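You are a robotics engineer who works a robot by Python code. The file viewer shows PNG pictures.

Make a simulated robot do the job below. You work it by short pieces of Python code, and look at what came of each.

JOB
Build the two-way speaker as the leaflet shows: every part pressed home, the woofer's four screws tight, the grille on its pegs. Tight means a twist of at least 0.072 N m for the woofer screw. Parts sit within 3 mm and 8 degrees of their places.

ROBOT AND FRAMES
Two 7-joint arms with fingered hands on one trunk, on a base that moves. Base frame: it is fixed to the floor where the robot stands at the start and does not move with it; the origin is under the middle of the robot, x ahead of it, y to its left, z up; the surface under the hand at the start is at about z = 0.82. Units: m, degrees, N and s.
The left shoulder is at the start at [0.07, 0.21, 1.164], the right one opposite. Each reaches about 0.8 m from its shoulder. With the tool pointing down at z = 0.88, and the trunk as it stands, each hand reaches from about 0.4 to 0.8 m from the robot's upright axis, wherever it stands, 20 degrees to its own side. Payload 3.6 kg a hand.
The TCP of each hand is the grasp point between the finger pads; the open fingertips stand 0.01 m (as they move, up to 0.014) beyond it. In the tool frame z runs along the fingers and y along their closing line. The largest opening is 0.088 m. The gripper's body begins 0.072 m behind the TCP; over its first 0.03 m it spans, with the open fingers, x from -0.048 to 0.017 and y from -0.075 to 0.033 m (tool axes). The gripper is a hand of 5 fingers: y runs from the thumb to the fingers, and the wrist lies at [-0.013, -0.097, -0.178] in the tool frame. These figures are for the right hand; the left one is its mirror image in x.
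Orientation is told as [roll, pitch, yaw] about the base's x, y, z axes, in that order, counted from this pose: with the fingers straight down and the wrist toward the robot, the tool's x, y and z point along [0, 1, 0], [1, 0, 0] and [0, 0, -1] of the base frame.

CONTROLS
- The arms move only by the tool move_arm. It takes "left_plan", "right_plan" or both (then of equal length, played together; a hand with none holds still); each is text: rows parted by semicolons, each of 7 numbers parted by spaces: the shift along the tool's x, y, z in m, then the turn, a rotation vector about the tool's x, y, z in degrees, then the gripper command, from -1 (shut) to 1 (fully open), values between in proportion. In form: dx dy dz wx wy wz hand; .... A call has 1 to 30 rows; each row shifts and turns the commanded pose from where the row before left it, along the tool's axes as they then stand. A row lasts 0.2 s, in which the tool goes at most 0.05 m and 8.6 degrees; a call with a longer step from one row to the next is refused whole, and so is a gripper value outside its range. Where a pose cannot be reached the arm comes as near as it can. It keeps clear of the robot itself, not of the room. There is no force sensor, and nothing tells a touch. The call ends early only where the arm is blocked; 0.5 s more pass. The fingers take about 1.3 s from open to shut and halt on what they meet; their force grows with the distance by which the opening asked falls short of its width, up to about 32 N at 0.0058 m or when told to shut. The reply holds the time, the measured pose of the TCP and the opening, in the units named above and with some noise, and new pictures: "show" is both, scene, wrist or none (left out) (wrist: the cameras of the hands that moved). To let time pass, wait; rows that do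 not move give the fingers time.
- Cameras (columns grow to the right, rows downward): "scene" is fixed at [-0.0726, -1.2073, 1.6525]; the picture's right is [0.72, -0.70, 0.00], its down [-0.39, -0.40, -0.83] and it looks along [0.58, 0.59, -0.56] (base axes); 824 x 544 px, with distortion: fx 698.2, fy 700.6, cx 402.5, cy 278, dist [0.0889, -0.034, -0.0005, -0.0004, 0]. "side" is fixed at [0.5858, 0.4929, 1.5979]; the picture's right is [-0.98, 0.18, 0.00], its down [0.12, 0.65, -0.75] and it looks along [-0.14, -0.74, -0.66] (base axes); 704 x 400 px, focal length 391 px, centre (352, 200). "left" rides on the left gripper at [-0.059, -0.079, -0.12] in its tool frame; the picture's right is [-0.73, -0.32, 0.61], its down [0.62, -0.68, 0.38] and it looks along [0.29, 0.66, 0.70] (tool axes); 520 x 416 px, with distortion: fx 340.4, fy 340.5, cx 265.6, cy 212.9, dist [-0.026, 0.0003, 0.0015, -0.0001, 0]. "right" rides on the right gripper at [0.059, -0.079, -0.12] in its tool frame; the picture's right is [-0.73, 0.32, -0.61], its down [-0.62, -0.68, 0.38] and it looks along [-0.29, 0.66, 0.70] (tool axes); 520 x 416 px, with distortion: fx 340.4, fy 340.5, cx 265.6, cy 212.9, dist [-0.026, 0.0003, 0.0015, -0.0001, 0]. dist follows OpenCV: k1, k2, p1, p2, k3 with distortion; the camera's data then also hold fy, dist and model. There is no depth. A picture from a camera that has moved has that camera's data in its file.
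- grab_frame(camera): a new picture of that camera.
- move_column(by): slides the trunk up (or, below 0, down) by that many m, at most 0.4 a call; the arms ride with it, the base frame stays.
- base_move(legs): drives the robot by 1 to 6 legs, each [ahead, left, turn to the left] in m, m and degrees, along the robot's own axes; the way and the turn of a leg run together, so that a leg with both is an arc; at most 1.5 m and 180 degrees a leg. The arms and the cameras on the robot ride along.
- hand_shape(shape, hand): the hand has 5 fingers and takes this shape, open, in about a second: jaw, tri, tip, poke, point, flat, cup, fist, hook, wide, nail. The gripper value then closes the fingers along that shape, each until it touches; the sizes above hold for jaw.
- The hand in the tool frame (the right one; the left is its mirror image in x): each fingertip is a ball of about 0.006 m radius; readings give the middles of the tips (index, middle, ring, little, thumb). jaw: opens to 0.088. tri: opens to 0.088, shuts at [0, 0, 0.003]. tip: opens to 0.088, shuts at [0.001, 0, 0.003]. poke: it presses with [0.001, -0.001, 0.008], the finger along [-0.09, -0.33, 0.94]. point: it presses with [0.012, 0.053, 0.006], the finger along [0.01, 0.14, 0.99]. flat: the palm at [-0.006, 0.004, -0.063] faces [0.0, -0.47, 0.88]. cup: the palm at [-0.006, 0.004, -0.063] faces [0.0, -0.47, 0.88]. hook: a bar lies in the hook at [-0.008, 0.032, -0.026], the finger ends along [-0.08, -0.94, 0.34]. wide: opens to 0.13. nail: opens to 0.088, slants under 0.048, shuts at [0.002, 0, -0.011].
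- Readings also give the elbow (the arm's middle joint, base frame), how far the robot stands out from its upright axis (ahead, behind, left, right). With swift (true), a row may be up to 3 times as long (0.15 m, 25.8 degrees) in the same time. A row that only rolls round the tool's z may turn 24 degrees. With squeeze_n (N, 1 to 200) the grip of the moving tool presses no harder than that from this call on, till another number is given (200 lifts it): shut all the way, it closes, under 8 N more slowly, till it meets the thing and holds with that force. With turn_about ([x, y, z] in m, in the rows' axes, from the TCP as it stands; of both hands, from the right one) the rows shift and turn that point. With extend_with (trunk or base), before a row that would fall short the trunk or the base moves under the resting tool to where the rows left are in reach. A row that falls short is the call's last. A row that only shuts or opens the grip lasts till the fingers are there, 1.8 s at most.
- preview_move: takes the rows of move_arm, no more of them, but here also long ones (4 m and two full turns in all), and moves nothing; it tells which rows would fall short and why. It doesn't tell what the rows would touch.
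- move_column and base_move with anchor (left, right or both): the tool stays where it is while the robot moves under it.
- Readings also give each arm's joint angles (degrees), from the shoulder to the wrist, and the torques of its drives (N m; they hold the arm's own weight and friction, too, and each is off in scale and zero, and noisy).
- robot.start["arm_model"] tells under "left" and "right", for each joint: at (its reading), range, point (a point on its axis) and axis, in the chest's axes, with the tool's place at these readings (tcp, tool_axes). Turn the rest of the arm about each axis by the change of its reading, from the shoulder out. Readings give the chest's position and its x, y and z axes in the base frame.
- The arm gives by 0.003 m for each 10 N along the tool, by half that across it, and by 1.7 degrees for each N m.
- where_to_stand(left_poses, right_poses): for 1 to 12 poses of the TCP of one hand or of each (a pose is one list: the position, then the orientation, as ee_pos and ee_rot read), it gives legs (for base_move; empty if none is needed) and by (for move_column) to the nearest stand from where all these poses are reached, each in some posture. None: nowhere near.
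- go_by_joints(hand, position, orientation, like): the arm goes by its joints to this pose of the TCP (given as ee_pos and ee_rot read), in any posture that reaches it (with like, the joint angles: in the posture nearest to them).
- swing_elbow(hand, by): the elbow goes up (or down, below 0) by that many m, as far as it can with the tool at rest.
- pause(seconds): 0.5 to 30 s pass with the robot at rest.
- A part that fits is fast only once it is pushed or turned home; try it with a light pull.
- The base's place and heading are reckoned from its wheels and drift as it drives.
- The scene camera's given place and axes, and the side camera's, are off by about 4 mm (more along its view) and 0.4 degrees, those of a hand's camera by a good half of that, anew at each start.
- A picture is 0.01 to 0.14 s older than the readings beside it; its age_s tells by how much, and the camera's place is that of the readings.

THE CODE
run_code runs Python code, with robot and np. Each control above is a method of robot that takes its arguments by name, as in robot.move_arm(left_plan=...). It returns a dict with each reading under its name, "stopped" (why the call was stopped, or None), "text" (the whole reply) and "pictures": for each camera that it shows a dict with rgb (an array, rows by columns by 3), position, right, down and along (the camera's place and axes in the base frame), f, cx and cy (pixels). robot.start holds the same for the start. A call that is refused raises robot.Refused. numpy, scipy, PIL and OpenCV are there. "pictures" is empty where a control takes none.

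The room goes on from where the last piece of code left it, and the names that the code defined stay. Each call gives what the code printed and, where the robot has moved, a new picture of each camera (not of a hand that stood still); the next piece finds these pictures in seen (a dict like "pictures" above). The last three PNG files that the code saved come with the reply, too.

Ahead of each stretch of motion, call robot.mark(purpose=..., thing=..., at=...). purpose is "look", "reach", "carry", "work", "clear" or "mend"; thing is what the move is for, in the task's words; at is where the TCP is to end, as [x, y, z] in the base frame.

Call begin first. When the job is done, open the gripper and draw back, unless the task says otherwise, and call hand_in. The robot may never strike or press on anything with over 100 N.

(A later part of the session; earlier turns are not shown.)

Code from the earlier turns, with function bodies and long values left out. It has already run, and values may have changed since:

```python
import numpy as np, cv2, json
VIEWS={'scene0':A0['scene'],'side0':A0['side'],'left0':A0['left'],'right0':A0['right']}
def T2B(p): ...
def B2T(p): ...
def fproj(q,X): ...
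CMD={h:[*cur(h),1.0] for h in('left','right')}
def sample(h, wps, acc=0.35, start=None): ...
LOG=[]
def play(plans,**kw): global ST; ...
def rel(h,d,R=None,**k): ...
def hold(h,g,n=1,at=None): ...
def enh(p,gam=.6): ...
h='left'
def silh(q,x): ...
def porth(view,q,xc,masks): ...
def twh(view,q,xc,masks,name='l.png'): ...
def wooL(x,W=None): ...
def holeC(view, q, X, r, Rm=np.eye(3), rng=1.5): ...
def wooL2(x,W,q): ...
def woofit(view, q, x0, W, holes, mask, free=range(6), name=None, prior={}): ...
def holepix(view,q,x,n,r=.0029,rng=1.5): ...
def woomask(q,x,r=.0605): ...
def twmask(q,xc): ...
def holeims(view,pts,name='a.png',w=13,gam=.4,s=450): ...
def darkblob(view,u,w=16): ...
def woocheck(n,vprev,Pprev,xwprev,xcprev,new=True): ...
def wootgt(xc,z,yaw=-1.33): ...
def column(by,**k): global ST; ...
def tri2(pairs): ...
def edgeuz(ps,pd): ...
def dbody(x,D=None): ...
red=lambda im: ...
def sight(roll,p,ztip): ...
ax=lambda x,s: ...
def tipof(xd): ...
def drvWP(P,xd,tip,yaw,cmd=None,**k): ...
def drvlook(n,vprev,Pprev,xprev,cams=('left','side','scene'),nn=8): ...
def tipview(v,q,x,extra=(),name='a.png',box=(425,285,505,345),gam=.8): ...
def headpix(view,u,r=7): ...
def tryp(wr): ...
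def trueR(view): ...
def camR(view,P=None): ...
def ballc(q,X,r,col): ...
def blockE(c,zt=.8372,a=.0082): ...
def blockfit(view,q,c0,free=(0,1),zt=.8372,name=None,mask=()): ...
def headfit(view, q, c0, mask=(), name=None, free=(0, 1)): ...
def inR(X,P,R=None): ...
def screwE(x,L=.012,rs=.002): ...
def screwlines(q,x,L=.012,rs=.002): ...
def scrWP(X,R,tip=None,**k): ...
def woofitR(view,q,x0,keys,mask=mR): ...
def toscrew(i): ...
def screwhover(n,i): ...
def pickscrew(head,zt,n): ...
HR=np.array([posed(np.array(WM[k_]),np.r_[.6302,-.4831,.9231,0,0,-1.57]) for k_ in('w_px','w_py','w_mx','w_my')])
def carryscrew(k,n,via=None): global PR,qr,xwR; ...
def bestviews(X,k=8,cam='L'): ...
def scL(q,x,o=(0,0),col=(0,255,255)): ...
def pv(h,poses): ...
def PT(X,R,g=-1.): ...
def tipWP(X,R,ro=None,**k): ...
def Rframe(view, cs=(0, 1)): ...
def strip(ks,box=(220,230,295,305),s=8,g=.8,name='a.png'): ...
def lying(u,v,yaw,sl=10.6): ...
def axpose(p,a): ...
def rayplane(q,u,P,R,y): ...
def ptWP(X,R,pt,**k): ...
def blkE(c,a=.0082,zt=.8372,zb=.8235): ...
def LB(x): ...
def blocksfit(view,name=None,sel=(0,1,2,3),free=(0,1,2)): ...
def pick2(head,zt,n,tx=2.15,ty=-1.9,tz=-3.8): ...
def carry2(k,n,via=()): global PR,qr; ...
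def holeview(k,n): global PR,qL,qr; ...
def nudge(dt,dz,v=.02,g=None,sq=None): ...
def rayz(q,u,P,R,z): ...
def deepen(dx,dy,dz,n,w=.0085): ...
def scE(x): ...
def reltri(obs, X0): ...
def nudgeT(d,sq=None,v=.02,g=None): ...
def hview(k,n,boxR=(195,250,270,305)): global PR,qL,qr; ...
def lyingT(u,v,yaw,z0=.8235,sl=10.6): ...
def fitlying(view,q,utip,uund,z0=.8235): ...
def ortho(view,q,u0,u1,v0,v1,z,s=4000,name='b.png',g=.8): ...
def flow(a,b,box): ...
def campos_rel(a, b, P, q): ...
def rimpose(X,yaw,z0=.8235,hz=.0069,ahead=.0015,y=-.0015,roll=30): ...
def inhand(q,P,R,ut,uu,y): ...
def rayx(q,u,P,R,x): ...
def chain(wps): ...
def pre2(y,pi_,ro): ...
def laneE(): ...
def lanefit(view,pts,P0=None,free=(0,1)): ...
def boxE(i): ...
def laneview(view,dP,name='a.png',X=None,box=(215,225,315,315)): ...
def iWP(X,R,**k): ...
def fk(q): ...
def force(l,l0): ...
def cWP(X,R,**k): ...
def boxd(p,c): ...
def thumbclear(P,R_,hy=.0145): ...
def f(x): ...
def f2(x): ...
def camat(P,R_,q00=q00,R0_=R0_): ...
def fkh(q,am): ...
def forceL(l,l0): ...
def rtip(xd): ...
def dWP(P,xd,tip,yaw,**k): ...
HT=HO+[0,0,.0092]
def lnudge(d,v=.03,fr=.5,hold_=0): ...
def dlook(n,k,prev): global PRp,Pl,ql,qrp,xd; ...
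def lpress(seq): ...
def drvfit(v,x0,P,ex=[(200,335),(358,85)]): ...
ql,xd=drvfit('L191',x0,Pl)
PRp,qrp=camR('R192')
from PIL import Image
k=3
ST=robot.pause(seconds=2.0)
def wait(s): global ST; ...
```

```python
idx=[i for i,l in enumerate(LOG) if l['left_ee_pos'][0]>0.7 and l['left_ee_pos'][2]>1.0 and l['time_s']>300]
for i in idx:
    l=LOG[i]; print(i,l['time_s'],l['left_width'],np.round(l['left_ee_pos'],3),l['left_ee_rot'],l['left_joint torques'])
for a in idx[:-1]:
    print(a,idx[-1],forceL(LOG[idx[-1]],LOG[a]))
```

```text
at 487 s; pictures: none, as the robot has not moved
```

```python
for i in range(len(LOG)-60,len(LOG)-38):
    l=LOG[i]; print(i,l['time_s'],l['left_width'],np.round(l['left_ee_pos'],3),l['left_ee_rot'],l['left_joint torques'])
for i,l in enumerate(LOG):
    if l['left_shape']=='tri' and l['time_s']>250 and l['time_s']<400: print(i,l['time_s'],l['left_width'],np.round(B2T(np.array(l['left_ee_pos'])),3),l['left_ee_rot'],l['left_joint torques'])
```

```text
06, -1.99, 5.87, -0.34, 0.61, 0.55, 0.1]
163 395.1 0.0277 [ 0.544 -0.229  1.096] [11.1, -1.2, -100.5] [13.71, -2.63, 5.92, -0.44, 0.6, 0.55, 0.09]
164 397.9 0.0274 [ 0.544 -0.229  1.096] [11.1, -1.2, -100.5] [13.98, -2.3, 6.05, -0.22, 0.58, 0.58, 0.11]
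165 400.6 0.0283 [ 0.544 -0.229  1.096] [11.1, -1.2, -100.5] [13.86, -2.32, 6.09, -0.35, 0.62, 0.55, 0.07]
166 402.6 0.0282 [ 0.544 -0.229  1.096] [11.1, -1.2, -100.5] [14.21, -2.2, 5.87, -0.35, 0.62, 0.58, 0.09]
167 403.7 0.0278 [ 0.544 -0.229  1.096] [11.1, -1.3, -100.7] [13.96, -1.85, 5.89, -0.37, 0.61, 0.55, 0.07]
168 404.7 0.0278 [ 0.544 -0.229  1.096] [11.1, -1.2, -100.6] [14.0, -2.61, 5.95, -0.31, 0.61, 0.55, 0.1]
96 250.3 0.0343 [ 0.865 -0.262  1.026] [12.8, -2.2, -9.9] [23.84, 0.19, 2.22, -0.99, -0.36, 0.61, 0.11]
97 252.3 0.0291 [ 0.864 -0.263  1.1  ] [12.8, -2.1, -9.8] [26.64, -0.69, 2.96, -1.55, -0.44, 0.66, 0.05]
98 256.8 0.0288 [ 0.533 -0.291  1.06 ] [12.1, -0.9, -100.5] [15.17, -1.68, 5.89, -0.49, 0.3, 0.86, 0.06]
99 257.8 0.0284 [ 0.532 -0.291  1.041] [12.1, -0.9, -100.5] [14.15, -1.37, 5.48, -0.16, 0.18, 0.98, 0.09]
100 259.0 0.029 [ 0.533 -0.291  1.039] [12.3, -0.9, -100.5] [9.65, -1.78, 2.25, -0.17, -0.09, -0.32, 0.09]
101 262.6 0.0282 [ 0.533 -0.29   1.068] [12.1, -0.9, -100.6] [14.72, -1.23, 5.62, -0.66, 0.3, 0.86, 0.03]
102 269.4 0.0286 [ 0.575 -0.133  1.096] [11.2, -1.2, -100.7] [13.91, -2.35, 5.96, -0.5, 0.64, 0.53, 0.07]
103 270.7 0.0286 [ 0.575 -0.133  1.096] [11.2, -1.2, -100.7] [14.09, -1.97, 5.95, -0.53, 0.65, 0.53, 0.09]
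104 271.7 0.0286 [ 0.575 -0.133  1.096] [11.2, -1.1, -100.7] [13.4, -2.62, 5.99, -0.52, 0.67, 0.52, 0.06]
105 272.5 0.0286 [ 0.575 -0.132  1.095] [11.1, -1.2, -100.6] [14.48, -2.26, 6.0, -0.19, 0.58, 0.56, 0.16]
106 274.3 0.0286 [ 0.575 -0.133  1.095] [11.1, -1.2, -100.6] [14.2, -1.98, 6.02, -0.32, 0.6, 0.55, 0.1]
107 277.5 0.0289 [ 0.575 -0.133  1.095] [11.1, -1.2, -100.6] [14.03, -2.4, 6.09, -0.44, 0.61, 0.57, 0.1]
108 278.3 0.0289 [ 0.575 -0.133  1.095] [11.1, -1.2, -100.6] [14.2, -1.93, 5.94, -0.28, 0.61, 0.53, 0.09]
109 279.4 0.0287 [ 0.575 -0.133  1.095] [11.1, -1.2, -100.6] [14.02, -2.1, 5.94, -0.34, 0.6, 0.55, 0.1]
110 283.1 0.0287 [ 0.575 -0.133  1.095] [11.1, -1.2, -100.6] [14.09, -2.2, 5.87, -0.27, 0.62, 0.54, 0.09]
111 284.8 0.0287 [ 0.575 -0.133  1.095] [11.1, -1.2, -100.6] [13.98, -2.57, 5.96, -0.55, 0.61, 0.54, 0.07]
112 286.1 0.0287 [ 0.575 -0.133  1.095] [11.1, -1.2, -100.6] [14.42, -1.93, 6.05, -0.32, 0.56, 0.54, 0.12]
113 288.5 0.0287 [ 0.575 -0.133  1.095] [11.1, -1.2, -100.6] [14.25, -2.23, 5.98, -0.24, 0.59, 0.56, 0.13]
114 290.9 0.0287 [ 0.575 -0.133  1.095] [11.1, -1.2, -100.7] [13.93, -1.85, 6.04, -0.44, 0.6, 0.54, 0.09]
115 292.5 0.0291 [ 0.575 -0.133  1.095] [11.1, -1.1, -100.6] [14.03, -2.34, 5.99, -0.33, 0.63, 0.55, 0.07]
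116 294.1 0.0291 [ 0.575 -0.133  1.095] [11.1, -1.1, -100.6] [14.11, -2.06, 5.85, -0.31, 0.62, 0.55, 0.09]
117 295.3 0.0286 [ 0.575 -0.133  1.095] [11.1, -1.1, -100.6] [14.11, -2.06, 5.98, -0.26, 0.61, 0.59, 0.09]
118 298.1 0.0286 [ 0.575 -0.133  1.095] [11.1, -1.1, -100.6] [14.21, -2.69, 5.96, -0.32, 0.62, 0.61, 0.1]
119 299.4 0.0285 [ 0.575 -0.133  1.095] [11.1, -1.1, -100.6] [14.16, -2.45, 5.88, -0.44, 0.62, 0.58, 0.09]
120 302.4 0.0285 [ 0.575 -0.133  1.095] [11.1, -1.1, -100.6] [14.07, -2.52, 5.93, -0.42, 0.62, 0.54, 0.11]
121 304.7 0.0282 [ 0.575 -0.133  1.095] [11.1, -1.1, -100.6] [14.06, -1.91, 5.92, -0.43, 0.61, 0.52, 0.1]
122 306.1 0.0287 [ 0.575 -0.133  1.095] [11.1, -1.1, -100.6] [14.33, -2.46, 6.03, -0.18, 0.58, 0.54, 0.11]
123 307.3 0.0286 [ 0.575 -0.133  1.095] [11.1, -1.1, -100.6] [14.2, -2.41, 6.07, -0.31, 0.59, 0.52, 0.12]
124 308.7 0.0286 [ 0.575 -0.133  1.095] [11.1, -1.1, -100.6] [13.57, -1.65, 5.76, -0.26, 0.56, 0.61, 0.07]
125 312.1 0.0286 [ 0.575 -0.133  1.095] [11.1, -1.1, -100.6] [14.19, -2.51, 5.83, -0.68, 0.6, 0.55, 0.05]
126 313.9 0.0286 [ 0.575 -0.133  1.095] [11.0, -1.1, -100.7] [13.71, -2.32, 6.01, -0.47, 0.64, 0.54, 0.04]
127 315.0 0.0287 [ 0.575 -0.133  1.095] [11.2, -1.3, -100.5] [13.95, -2.39, 6.01, -0.54, 0.63, 0.5, 0.09]
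128 316.5 0.0287 [ 0.575 -0.133  1.095] [11.2, -1.3, -100.5] [14.04, -1.99, 6.0, -0.42, 0.6, 0.55, 0.15]
129 318.8 0.0286 [ 0.575 -0.133  1.095] [11.2, -1.3, -100.5] [14.21, -1.91, 5.98, -0.27, 0.61, 0.54, 0.08]
130 320.6 0.0286 [ 0.575 -0.133  1.095] [11.2, -1.3, -100.5] [13.51, -2.69, 5.9, -0.47, 0.64, 0.56, 0.08]
131 321.6 0.0286 [ 0.575 -0.133  1.095] [11.2, -1.3, -100.5] [13.93, -2.21, 5.96, -0.6, 0.63, 0.54, 0.07]
132 325.0 0.0279 [ 0.575 -0.133  1.095] [11.2, -1.3, -100.5] [14.15, -1.98, 5.97, -0.24, 0.6, 0.56, 0.09]
133 325.8 0.0286 [ 0.575 -0.133  1.095] [11.2, -1.3, -100.5] [14.16, -2.06, 6.06, -0.31, 0.62, 0.55, 0.08]
134 331.0 0.0286 [ 0.575 -0.133  1.095] [11.2, -1.3, -100.5] [14.01, -2.18, 6.05, -0.29, 0.61, 0.58, 0.09]
135 334.6 0.0278 [ 0.575 -0.133  1.095] [11.2, -1.3, -100.5] [14.09, -2.07, 6.02, -0.35, 0.61, 0.54, 0.08]
136 336.6 0.0279 [ 0.575 -0.133  1.095] [11.2, -1.3, -100.5] [14.25, -2.11, 6.08, -0.39, 0.62, 0.54, 0.08]
137 339.1 0.0279 [ 0.575 -0.132  1.096] [11.2, -1.3, -100.5] [13.71, -2.42, 5.97, -0.53, 0.61, 0.54, 0.05]
138 340.1 0.0278 [ 0.575 -0.132  1.096] [11.1, -1.3, -100.7] [14.18, -1.71, 6.0, -0.44, 0.62, 0.55, 0.1]
139 344.9 0.0278 [ 0.575 -0.132  1.096] [11.2, -1.1, -100.8] [13.73, -1.64, 5.9, -0.27, 0.62, 0.54, 0.11]
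140 347.3 0.0278 [ 0.575 -0.132  1.096] [11.2, -1.2, -100.8] [13.54, -2.36, 5.94, -0.48, 0.65, 0.53, 0.06]
141 353.9 0.0278 [ 0.575 -0.132  1.096] [11.1, -1.1, -100.8] [14.13, -1.83, 5.95, -0.32, 0.62, 0.51, 0.08]
142 354.7 0.0278 [ 0.575 -0.132  1.096] [11.0, -1.2, -100.6] [14.01, -2.41, 5.96, -0.32, 0.6, 0.55, 0.1]
143 355.9 0.0278 [ 0.575 -0.132  1.096] [11.0, -1.2, -100.7] [13.59, -2.34, 5.92, -0.54, 0.65, 0.55, 0.05]
144 359.2 0.0279 [ 0.575 -0.132  1.096] [11.1, -1.2, -100.7] [14.18, -2.37, 5.89, -0.25, 0.57, 0.54, 0.1]
145 363.0 0.0285 [ 0.575 -0.132  1.096] [11.1, -1.2, -100.7] [14.08, -2.26, 5.88, -0.3, 0.63, 0.55, 0.09]
146 364.6 0.0283 [ 0.575 -0.132  1.096] [11.1, -1.2, -100.7] [14.05, -2.06, 5.89, -0.58, 0.64, 0.55, 0.05]
147 365.8 0.0283 [ 0.575 -0.132  1.096] [11.1, -1.2, -100.5] [14.36, -2.2, 6.03, -0.31, 0.61, 0.53, 0.13]
148 367.0 0.0283 [ 0.575 -0.132  1.096] [11.1, -1.2, -100.5] [13.56, -2.54, 5.99, -0.63, 0.64, 0.53, 0.05]
149 368.9 0.0283 [ 0.575 -0.132  1.096] [11.1, -1.2, -100.5] [14.09, -2.04, 5.95, -0.44, 0.63, 0.53, 0.1]
150 370.1 0.0283 [ 0.575 -0.132  1.096] [11.1, -1.2, -100.5] [14.05, -2.11, 5.94, -0.35, 0.6, 0.56, 0.09]
151 372.3 0.0282 [ 0.575 -0.132  1.096] [11.1, -1.2, -100.5] [13.92, -2.53, 5.94, -0.3, 0.64, 0.54, 0.07]
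152 373.8 0.0283 [ 0.575 -0.132  1.096] [11.1, -1.2, -100.5] [13.73, -2.21, 5.91, -0.48, 0.6, 0.55, 0.07]
153 375.5 0.0282 [ 0.575 -0.132  1.096] [11.1, -1.2, -100.5] [13.88, -2.6, 5.97, -0.41, 0.59, 0.52, 0.1]
154 376.8 0.028 [ 0.575 -0.132  1.096] [11.1, -1.2, -100.5] [13.44, -2.79, 5.95, -0.54, 0.64, 0.52, 0.07]
155 380.0 0.028 [ 0.575 -0.132  1.096] [11.1, -1.2, -100.5] [13.68, -2.65, 6.01, -0.43, 0.61, 0.54, 0.13]
156 381.0 0.028 [ 0.575 -0.132  1.096] [11.1, -1.2, -100.5] [14.61, -2.37, 6.04, -0.31, 0.57, 0.53, 0.13]
157 384.1 0.0278 [ 0.575 -0.132  1.096] [11.1, -1.2, -100.5] [14.72, -2.79, 6.26, -0.58, 0.67, 0.46, 0.16]
158 386.9 0.028 [ 0.575 -0.132  1.096] [11.1, -1.2, -100.5] [13.79, -2.55, 5.93, -0.5, 0.6, 0.51, 0.07]
159 387.6 0.0281 [ 0.575 -0.132  1.096] [11.1, -1.2, -100.5] [14.1, -2.35, 5.93, -0.28, 0.61, 0.54, 0.1]
160 388.3 0.0281 [ 0.575 -0.132  1.096] [11.1, -1.2, -100.5] [14.13, -1.94, 5.91, -0.25, 0.62, 0.56, 0.1]
161 389.8 0.0279 [ 0.575 -0.132  1.096] [11.1, -1.2, -100.5] [14.03, -1.94, 6.04, -0.25, 0.6, 0.57, 0.11]
162 393.3 0.028 [ 0.575 -0.132  1.096] [11.1, -1.2, -100.5] [14.06, -1.99, 5.87, -0.34, 0.61, 0.55, 0.1]
163 395.1 0.0277 [ 0.575 -0.132  1.096] [11.1, -1.2, -100.5] [13.71, -2.63, 5.92, -0.44, 0.6, 0.55, 0.09]
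164 397.9 0.0274 [ 0.575 -0.132  1.096] [11.1, -1.2, -100.5] [13.98, -2.3, 6.05, -0.22, 0.58, 0.58, 0.11]
at 487 s; pictures: none, as the robot has not moved
```

```python
print(reltri([(ql,(446.5,325.4),(437.8,328.0)),(qrp,(225.7,149.3),(237.5,148.5))],HT[k]))
for d in np.eye(3): print(fproj(ql,T2B(HT[k]+d/1000))[0]-fproj(ql,T2B(HT[k]))[0],fproj(qrp,T2B(HT[k]+d/1000))[0]-fproj(qrp,T2B(HT[k]))[0])
```

```text
(array([5.2558, 0.8719, 8.4474]), array([-0.0408, -0.0096, -0.0312, -0.0365]))
[-1.114  0.478] [0.6962 0.5512]
[0.6182 1.1514] [ 0.0333 -1.0023]
[-0.3909 -0.114 ] [ 0.9602 -0.3404]
at 487 s; pictures: none, as the robot has not moved
```

```python
def lnudge(d,v=.03,fr=.5,hold_=0,**kw):
    d=np.array(d,float)/1000
    ps=sample(h,[rel(h,d*[1,1,fr],v=v,b=.002),rel(h,d,v=v)])
    if hold_: ps+=hold(h,ps[-1][2],hold_,at=ps[-1])
    play({h:ps},**kw)
robot.mark(purpose='work',thing='drive the second woofer screw',at=list(CMD[h][0]+[0,0,-.02]))
lnudge((-3.5,-0.9,-4.5),hold_=2,squeeze_n=18)
print(np.array(ST['left_fingertips'])[[0,1,4]]*1000)
dlook(199,k,198)
```

```text
TEXT: ["left joints allow a turn about the tool's z of: [40.0, -110.0]"]
left t 488.7 T [ 0.6309 -0.5391  1.1334] rpy [  6.2  -0.8 -80.9] err mm [ 2.4  2.5 -0.5] deg [-0.4  0.2  0.2] w 0.0307 chest 1.2324 
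   q [105.9, 11.4, -97.4, 81.1, 110.0, -50.2, -16.7] 
   tq [21.02, 0.6, 6.19, -1.56, 0.19, 0.87, 0.08] stopped None
[[ -4.1  22.1   3.7]
 [  8.   16.    2.2]
 [-17.9 -26.2   1.4]]
L199 tool by cam pose [ 0.6297 -0.5403  1.1339] minus cmd [1.2 1.4 0. ] [-0.33  0.02  0.03]
R199 tool by cam pose [ 0.5577 -0.6633  1.0025] minus cmd [-2.3  1.7  2.5] [-0.19 -0.24 -0.11]
fit [ 0.6223 -0.5386  1.1554] [  0.8   0.1 -52.7] [] n 220 med 0.1 sd [0.19 0.25 0.2  0.11 0.13 0.16]
slip [-3.79 -1.72  0.48 -0.01  0.34 14.16] tip [ 0.6232 -0.5356  0.9364] moved [-5.2 -0.9  0.5]
L head [440.8427 325.4507] tip [445.4913 324.6785] R head [226.3348 150.8159] model tip-head [-4.0153  1.1255  1.3991]
at 489 s; pictures: scene, left, side, a.png, b.png
```

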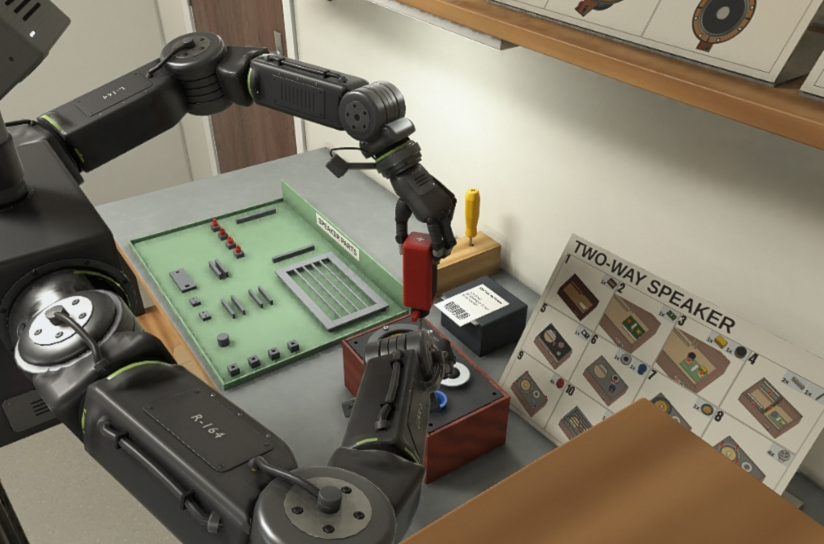

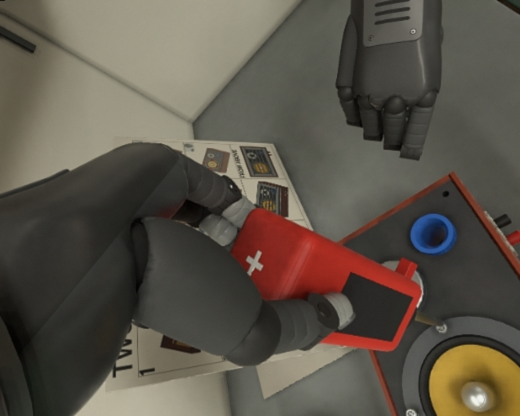

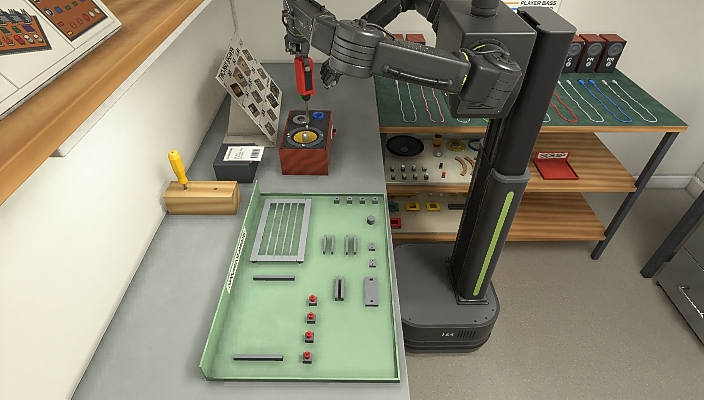

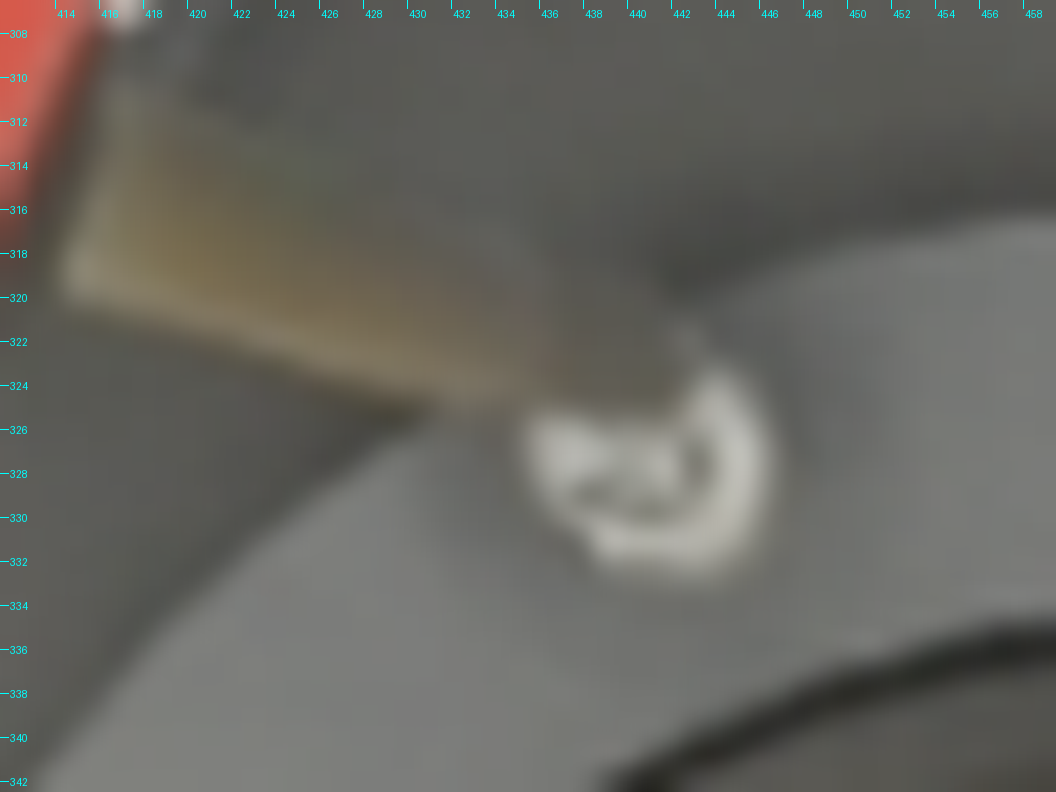

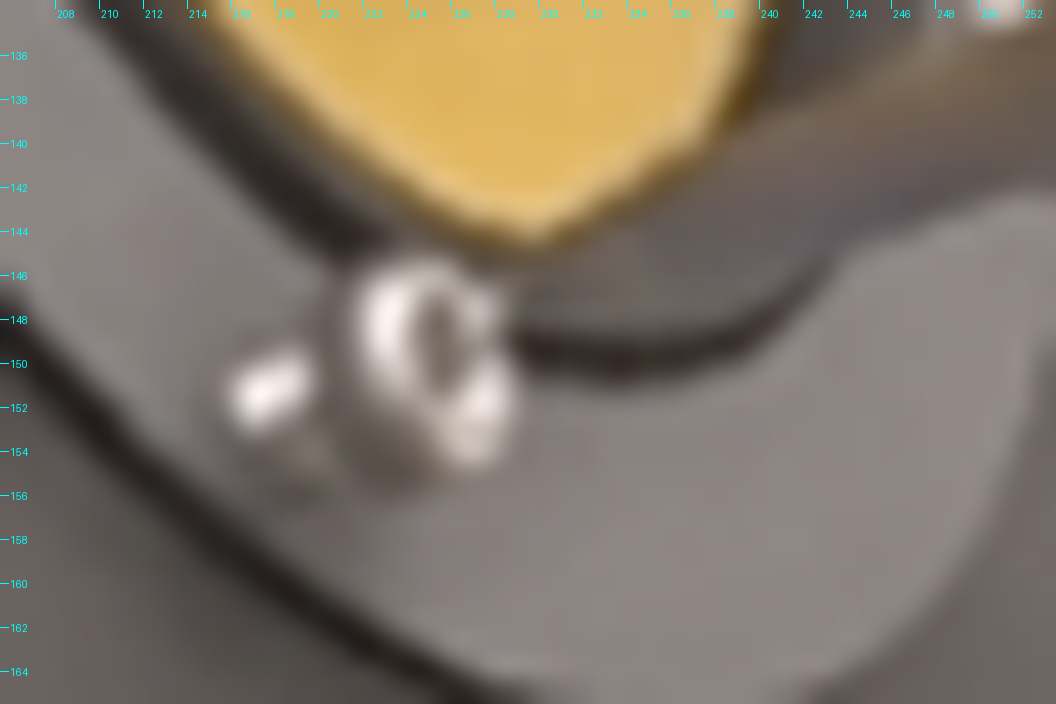

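```python
lnudge((4.0,1.0,-2.0),hold_=2)
print(np.array(ST['left_fingertips'])[[0,1,4]]*1000)
dlook(200,k,199)
```

```text
TEXT: ["left joints allow a turn about the tool's z of: [40.0, -110.0]"]
left t 489.6 T [ 0.6349 -0.5389  1.1307] rpy [  6.2  -0.8 -80.9] err mm [ 2.3  1.7 -1.2] deg [-0.4  0.2  0.2] w 0.0299 chest 1.2324 
   q [105.3, 11.1, -97.3, 80.0, 110.1, -50.4, -17.7] 
   tq [21.24, 1.22, 5.87, -1.2, 0.09, 0.99, 0.17] stopped None
[[ -4.1  22.1   3.7]
 [  8.8  15.9   1.1]
 [-17.2 -25.9   1.7]]
L200 tool by cam pose [ 0.6347 -0.5399  1.1319] minus cmd [ 2.2  0.8 -0. ] [-0.28 -0.   -0.03]
R200 tool by cam pose [ 0.5578 -0.6633  1.0025] minus cmd [-2.2  1.7  2.5] [-0.2  -0.23 -0.11]
fit [ 0.6271 -0.5381  1.1529] [  0.8  -0.  -53. ] [] n 222 med 0.11 sd [0.35 0.33 0.28 0.11 0.22 0.29]
slip [ 0.35  0.23 -0.13 -0.06 -0.18 -0.23] tip [ 0.6285 -0.5356  0.9339] moved [ 0.8 -0.3 -0.1]
L head [444.7138 322.7068] tip [444.4244 324.7936] R head [226.3218 150.7113] model tip-head [ 1.2773  1.1436 -1.1038]
at 490 s; pictures: scene, left, side, a.png, b.png
```

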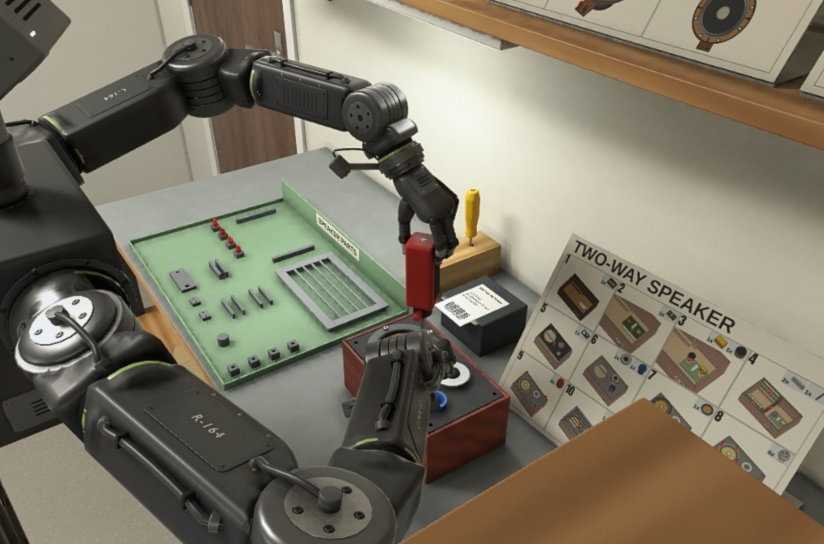

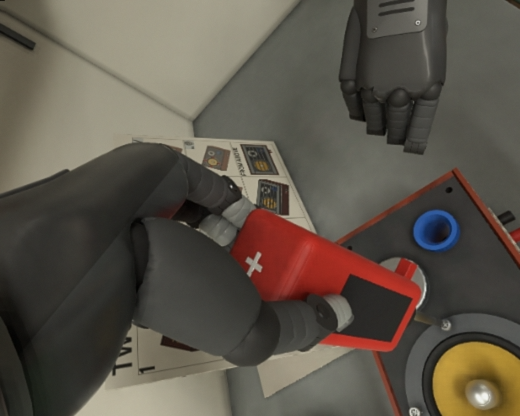

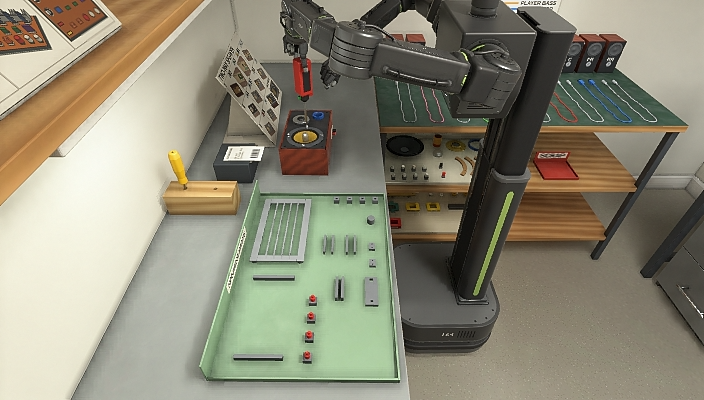

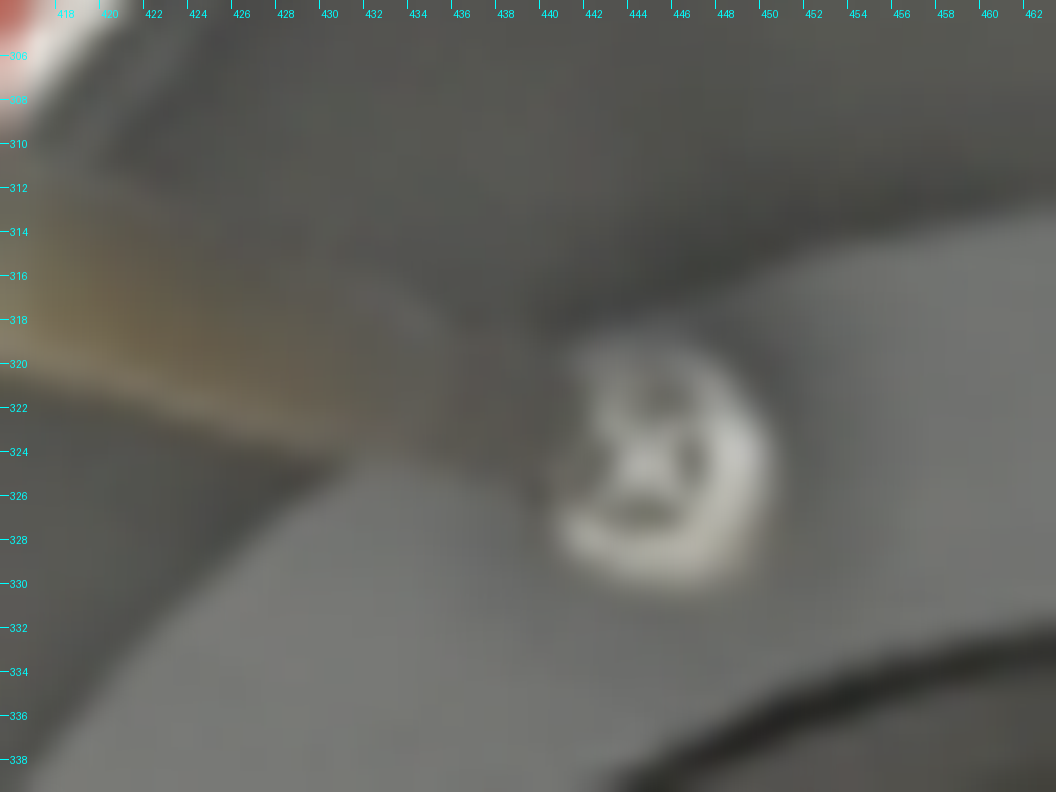

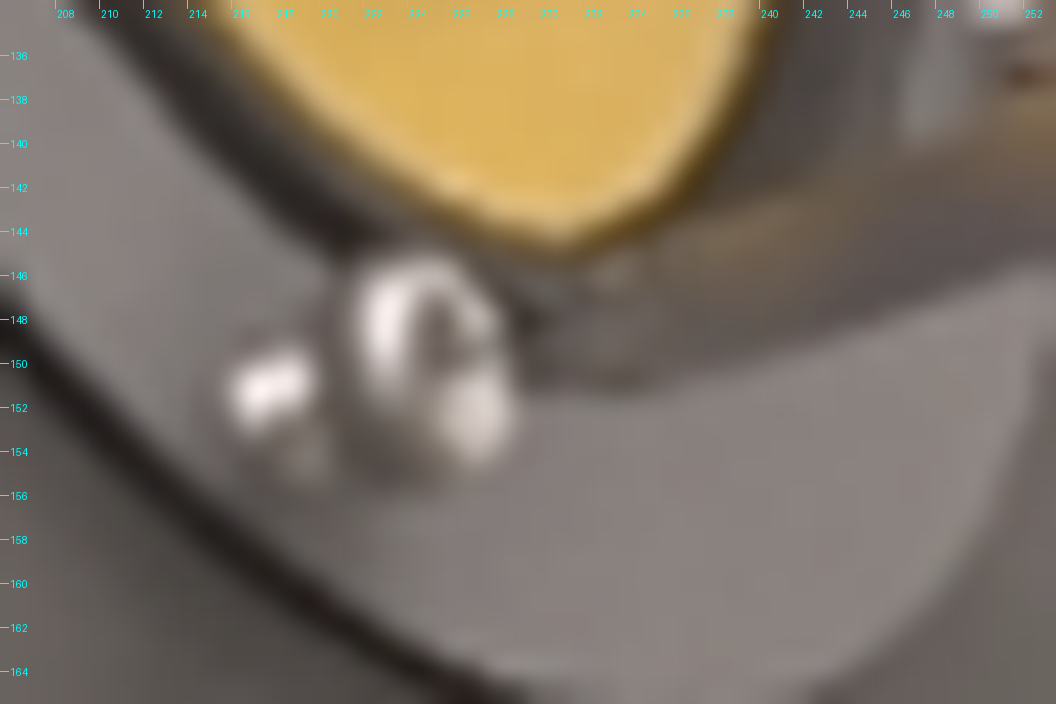

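```python
print(reltri([(ql,(444.9,324.3),(442.0,324.3)),(qrp,(225.7,149.3),(228.3,149.8))],HT[k]))
# shaft line check: centre of the shaft a little above the tip
for q,v in((ql,'L200'),(qrp,'R200')):
    im=enh(VIEWS[v],.7)
    print(v,[fproj(q,T2B(rtip(xd)+[0,0,z]))[0].round(1) for z in (0,.004,.01,.02)])
```

```text
(array([ 1.5264, -0.4251,  1.7684]), array([0.1881, 0.0414, 0.1444, 0.1688]))
L200 [array([444.4, 324.8]), array([442.8, 324.3]), array([440.3, 323.7]), array([436. , 322.5])]
R200 [array([224.3, 150.7]), array([228.1, 149.3]), array([233.9, 147.3]), array([243.9, 143.7])]
at 490 s; pictures: none, as the robot has not moved
```

```python
LF0=LOG[-1]
ps=sample(h,[rel(h,np.array([-1.5,.4,-1])/1000,v=.02,b=.001),rel(h,np.array([-1.5,.4,-5.2])/1000,v=.02)]); play({h:ps})
print(forceL(LOG[-1],LF0),np.array(ST['left_fingertips'])[[0,1,4]]*1000)
dlook(201,k,200)
```

```text
TEXT: ["left joints allow a turn about the tool's z of: [40.0, -110.0]"]
left t 490.4 T [ 0.6339 -0.5372  1.1268] rpy [  6.2  -0.8 -80.9] err mm [2.9 3.1 0.1] deg [-0.4  0.2  0.2] w 0.0298 chest 1.2324 
   q [105.1, 11.4, -97.6, 80.9, 109.5, -49.8, -17.1] 
   tq [19.88, 0.52, 5.5, -1.45, 0.08, 0.66, 0.11] stopped None
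(array([-0.1,  0.7,  2.4]), array([-0.28, -0.25,  0.45, -0.53,  0.  , -0.21, -0.06])) [[ -4.8  21.8   4.4]
 [  8.8  15.9   1.1]
 [-17.2 -25.9   1.7]]
L201 tool by cam pose [ 0.6323 -0.5403  1.1284] minus cmd [ 1.2 -0.   1.8] [-0.31  0.04  0.04]
R201 tool by cam pose [ 0.5577 -0.6633  1.0026] minus cmd [-2.3  1.7  2.6] [-0.19 -0.24 -0.11]
fit [ 0.6253 -0.5375  1.1494] [  1.1  -0.2 -53.3] [] n 220 med 0.1 sd [0.36 0.32 0.28 0.1  0.22 0.27]
slip [-0.08 -0.11  0.12  0.33 -0.18 -0.29] tip [ 0.6279 -0.5342  0.9304] moved [1.1 0.7 0.1]
L head [440.8799 322.2987] tip [443.5509 326.1119] R head [226.2527 150.8143] model tip-head [ 0.6885  2.5144 -4.62  ]
at 490 s; pictures: scene, left, side, a.png, b.png
```

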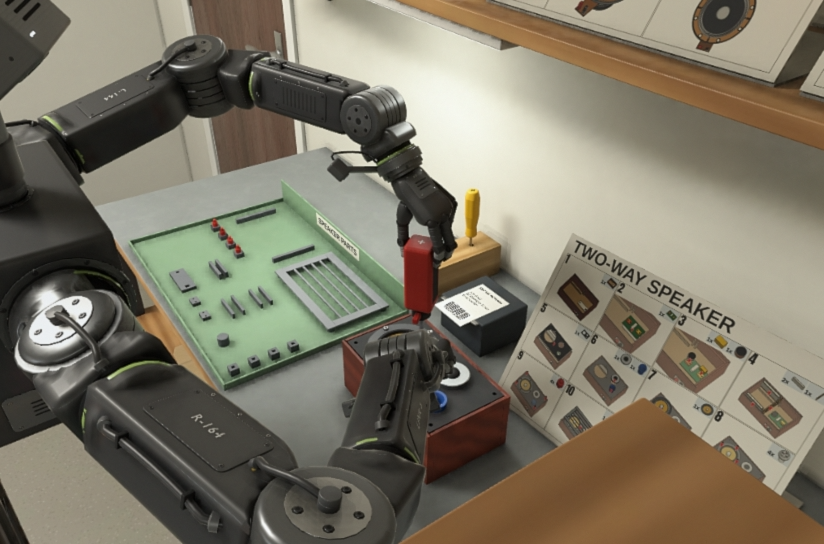

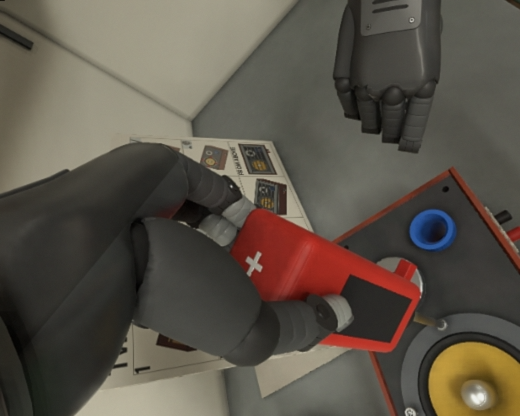

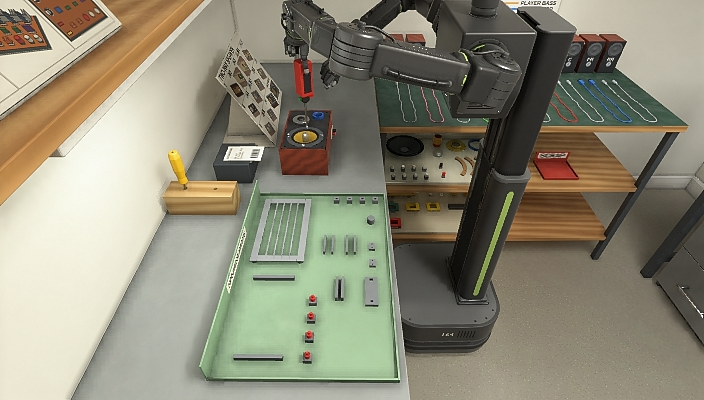

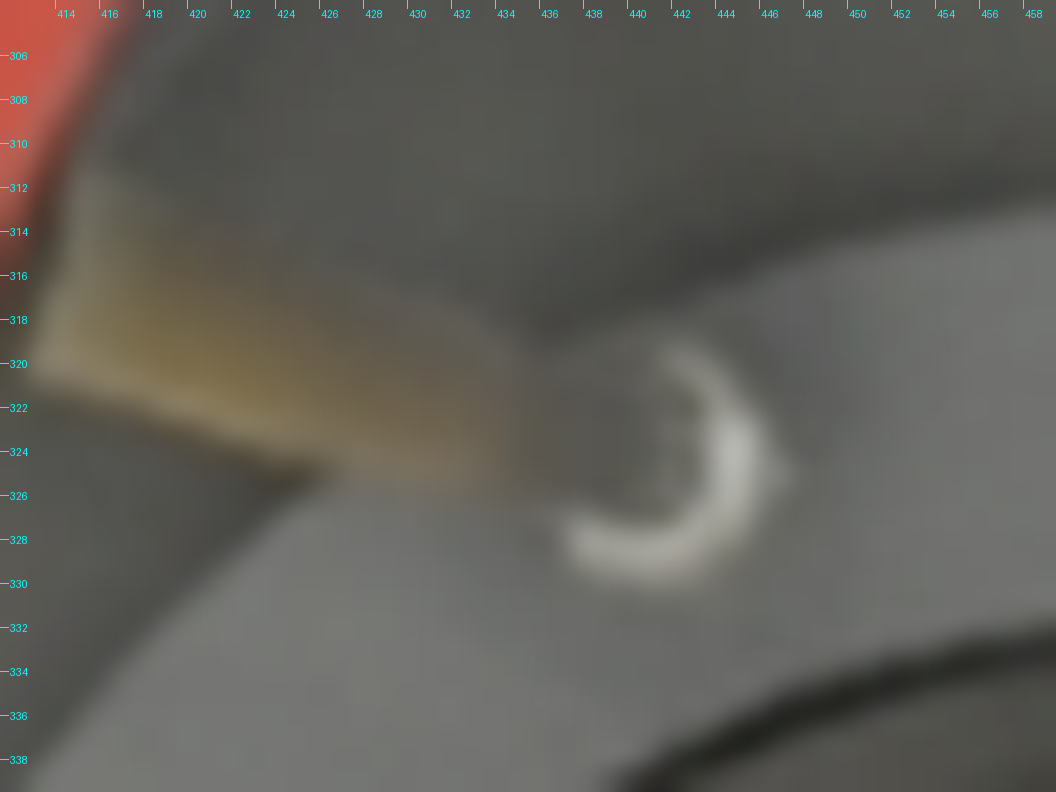

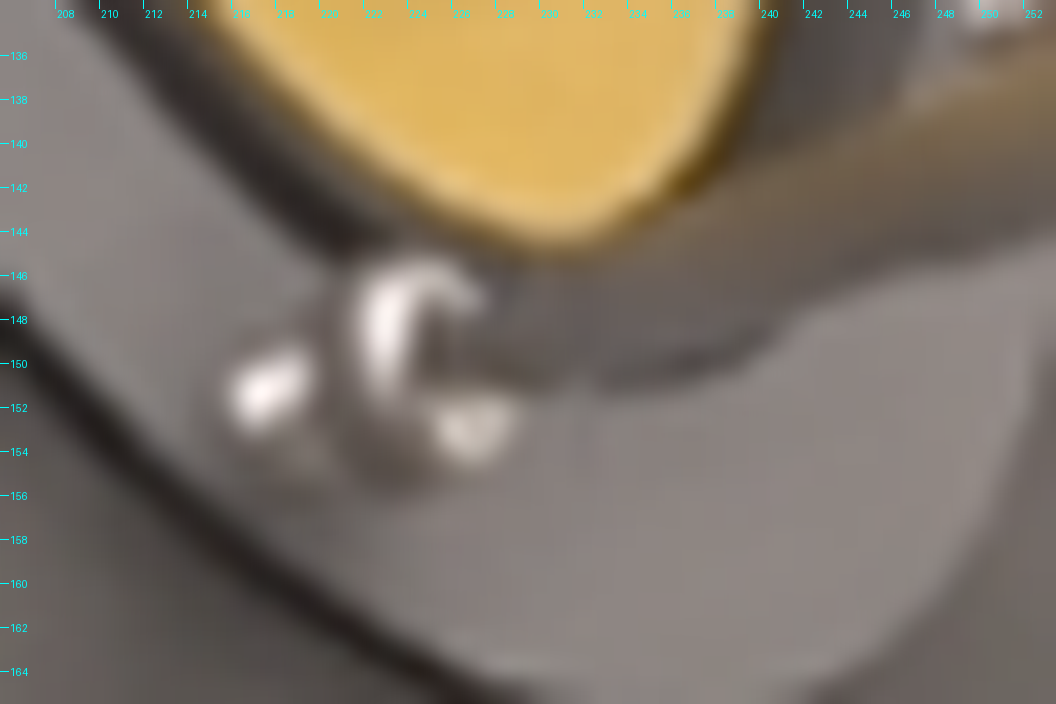

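```python
def drive(n,k,tot=11.5,nf=15,nh=3):
    seq=[3,6,7.2]+list(np.linspace(7.2,tot,nf+1)[1:])
    z0=ST['left_ee_pos'][2]
    lpress(seq); a=LOG[-1]
    fr1=robot.grab_frame(camera='right')
    play({h:hold(h,-1,nh)}); b=LOG[-1]
    fr2=robot.grab_frame(camera='right')
    lpress([-6,-13,-20,-25]); c=LOG[-1]
    for l in (a,b,c): print(l['time_s'],'dz',round((l['left_ee_pos'][2]-z0)*1000,1),forceL(l,LF0)[0],np.array(l['left_fingertips'])[[0,1,4]].ravel()*1000)
    return fr1,fr2
FR=drive(202,k)
dlook(202,k,201)
def showfr(FR,k,n):
    u=fproj(qrp,T2B(HR[k]+[0,0,.006]))[0].astype(int)
    ims=[f['pictures']['right']['rgb'] for f in FR]+[VIEWS['R%d'%n]['rgb']]
    Image.fromarray(np.hstack([np.array(Image.fromarray(np.clip(i,0,255).astype(np.uint8)[u[1]-16:u[1]+16,u[0]-16:u[0]+24]).resize((480,384),Image.BICUBIC)) for i in ims])).save('c.png')
showfr(FR,k,202)
```

```text
TEXT: ["left joints allow a turn about the tool's z of: [50.0, -110.0]"]
left t 494.4 T [ 0.6323 -0.5384  1.1202] rpy [  6.2  -0.8 -80.9] err mm [1.3 1.9 5. ] deg [-0.4  0.2  0.2] w 0.0306 chest 1.2327 
   q [104.8, 11.2, -98.8, 80.8, 109.8, -48.6, -17.4] 
   tq [14.52, -0.62, 1.43, -0.36, -0.23, -0.66, -0.08] stopped None
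TEXT: ["left joints allow a turn about the tool's z of: [50.0, -110.0]"]
left t 495.6 T [ 0.6323 -0.538   1.1209] rpy [  6.2  -0.8 -80.8] err mm [1.2 2.3 5.7] deg [-0.4  0.2  0.3] w 0.0302 chest 1.2326 
   q [104.8, 11.3, -98.8, 81.0, 109.7, -48.5, -17.2] 
   tq [14.14, -0.53, 1.96, -0.73, -0.15, -0.51, -0.15] stopped None
TEXT: ["left joints allow a turn about the tool's z of: [40.0, -110.0]"]
left t 497.1 T [ 0.6335 -0.5387  1.139 ] rpy [  6.1  -0.7 -81.1] err mm [ 2.4  1.6 -1.2] deg [-0.3  0.3 -0. ] w 0.03 chest 1.2319 
   q [106.1, 11.2, -97.0, 80.1, 110.7, -51.0, -17.6] 
   tq [21.79, 1.32, 6.12, -1.55, 0.1, 0.92, 0.16] stopped None
494.4 dz -6.6 [ 0.   0.6 13.7] [ -4.1  22.5   3.6   9.2  15.1   1.5 -18.2 -25.3   0.8]
495.6 dz -5.9 [-0.6  1.3 13.7] [ -4.1  22.5   3.6   9.3  16.    2.8 -16.2 -26.2   1.9]
497.1 dz 12.2 [ 0.1 -0.6 -1. ] [ -4.5  22.6   4.    8.1  17.3   3.2 -14.5 -27.    1.8]
L202 tool by cam pose [ 0.633  -0.5402  1.1406] minus cmd [1.9 0.1 0.4] [-0.38  0.17 -0.08]
R202 tool by cam pose [ 0.5566 -0.6648  1.0013] minus cmd [-3.4  0.2  1.3] [-0.21 -0.23 -0.13]
fit [ 0.6265 -0.5375  1.1627] [  1.3  -1.  -58.6] [] n 218 med 0.12 sd [0.29 0.27 0.22 0.1  0.19 0.28]
slip [ 1.06  0.68  1.11  0.23 -0.81 -5.31] tip [ 0.6322 -0.5351  0.9437] moved [ 4.2 -0.2  1.2]
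L head [446.3744 324.4326] tip [438.2183 327.7702] R head [227.6803 150.1076] model tip-head [5.0503 1.6091 8.7286]
at 497 s; pictures: scene, left, side, a.png, b.png, c.png
```

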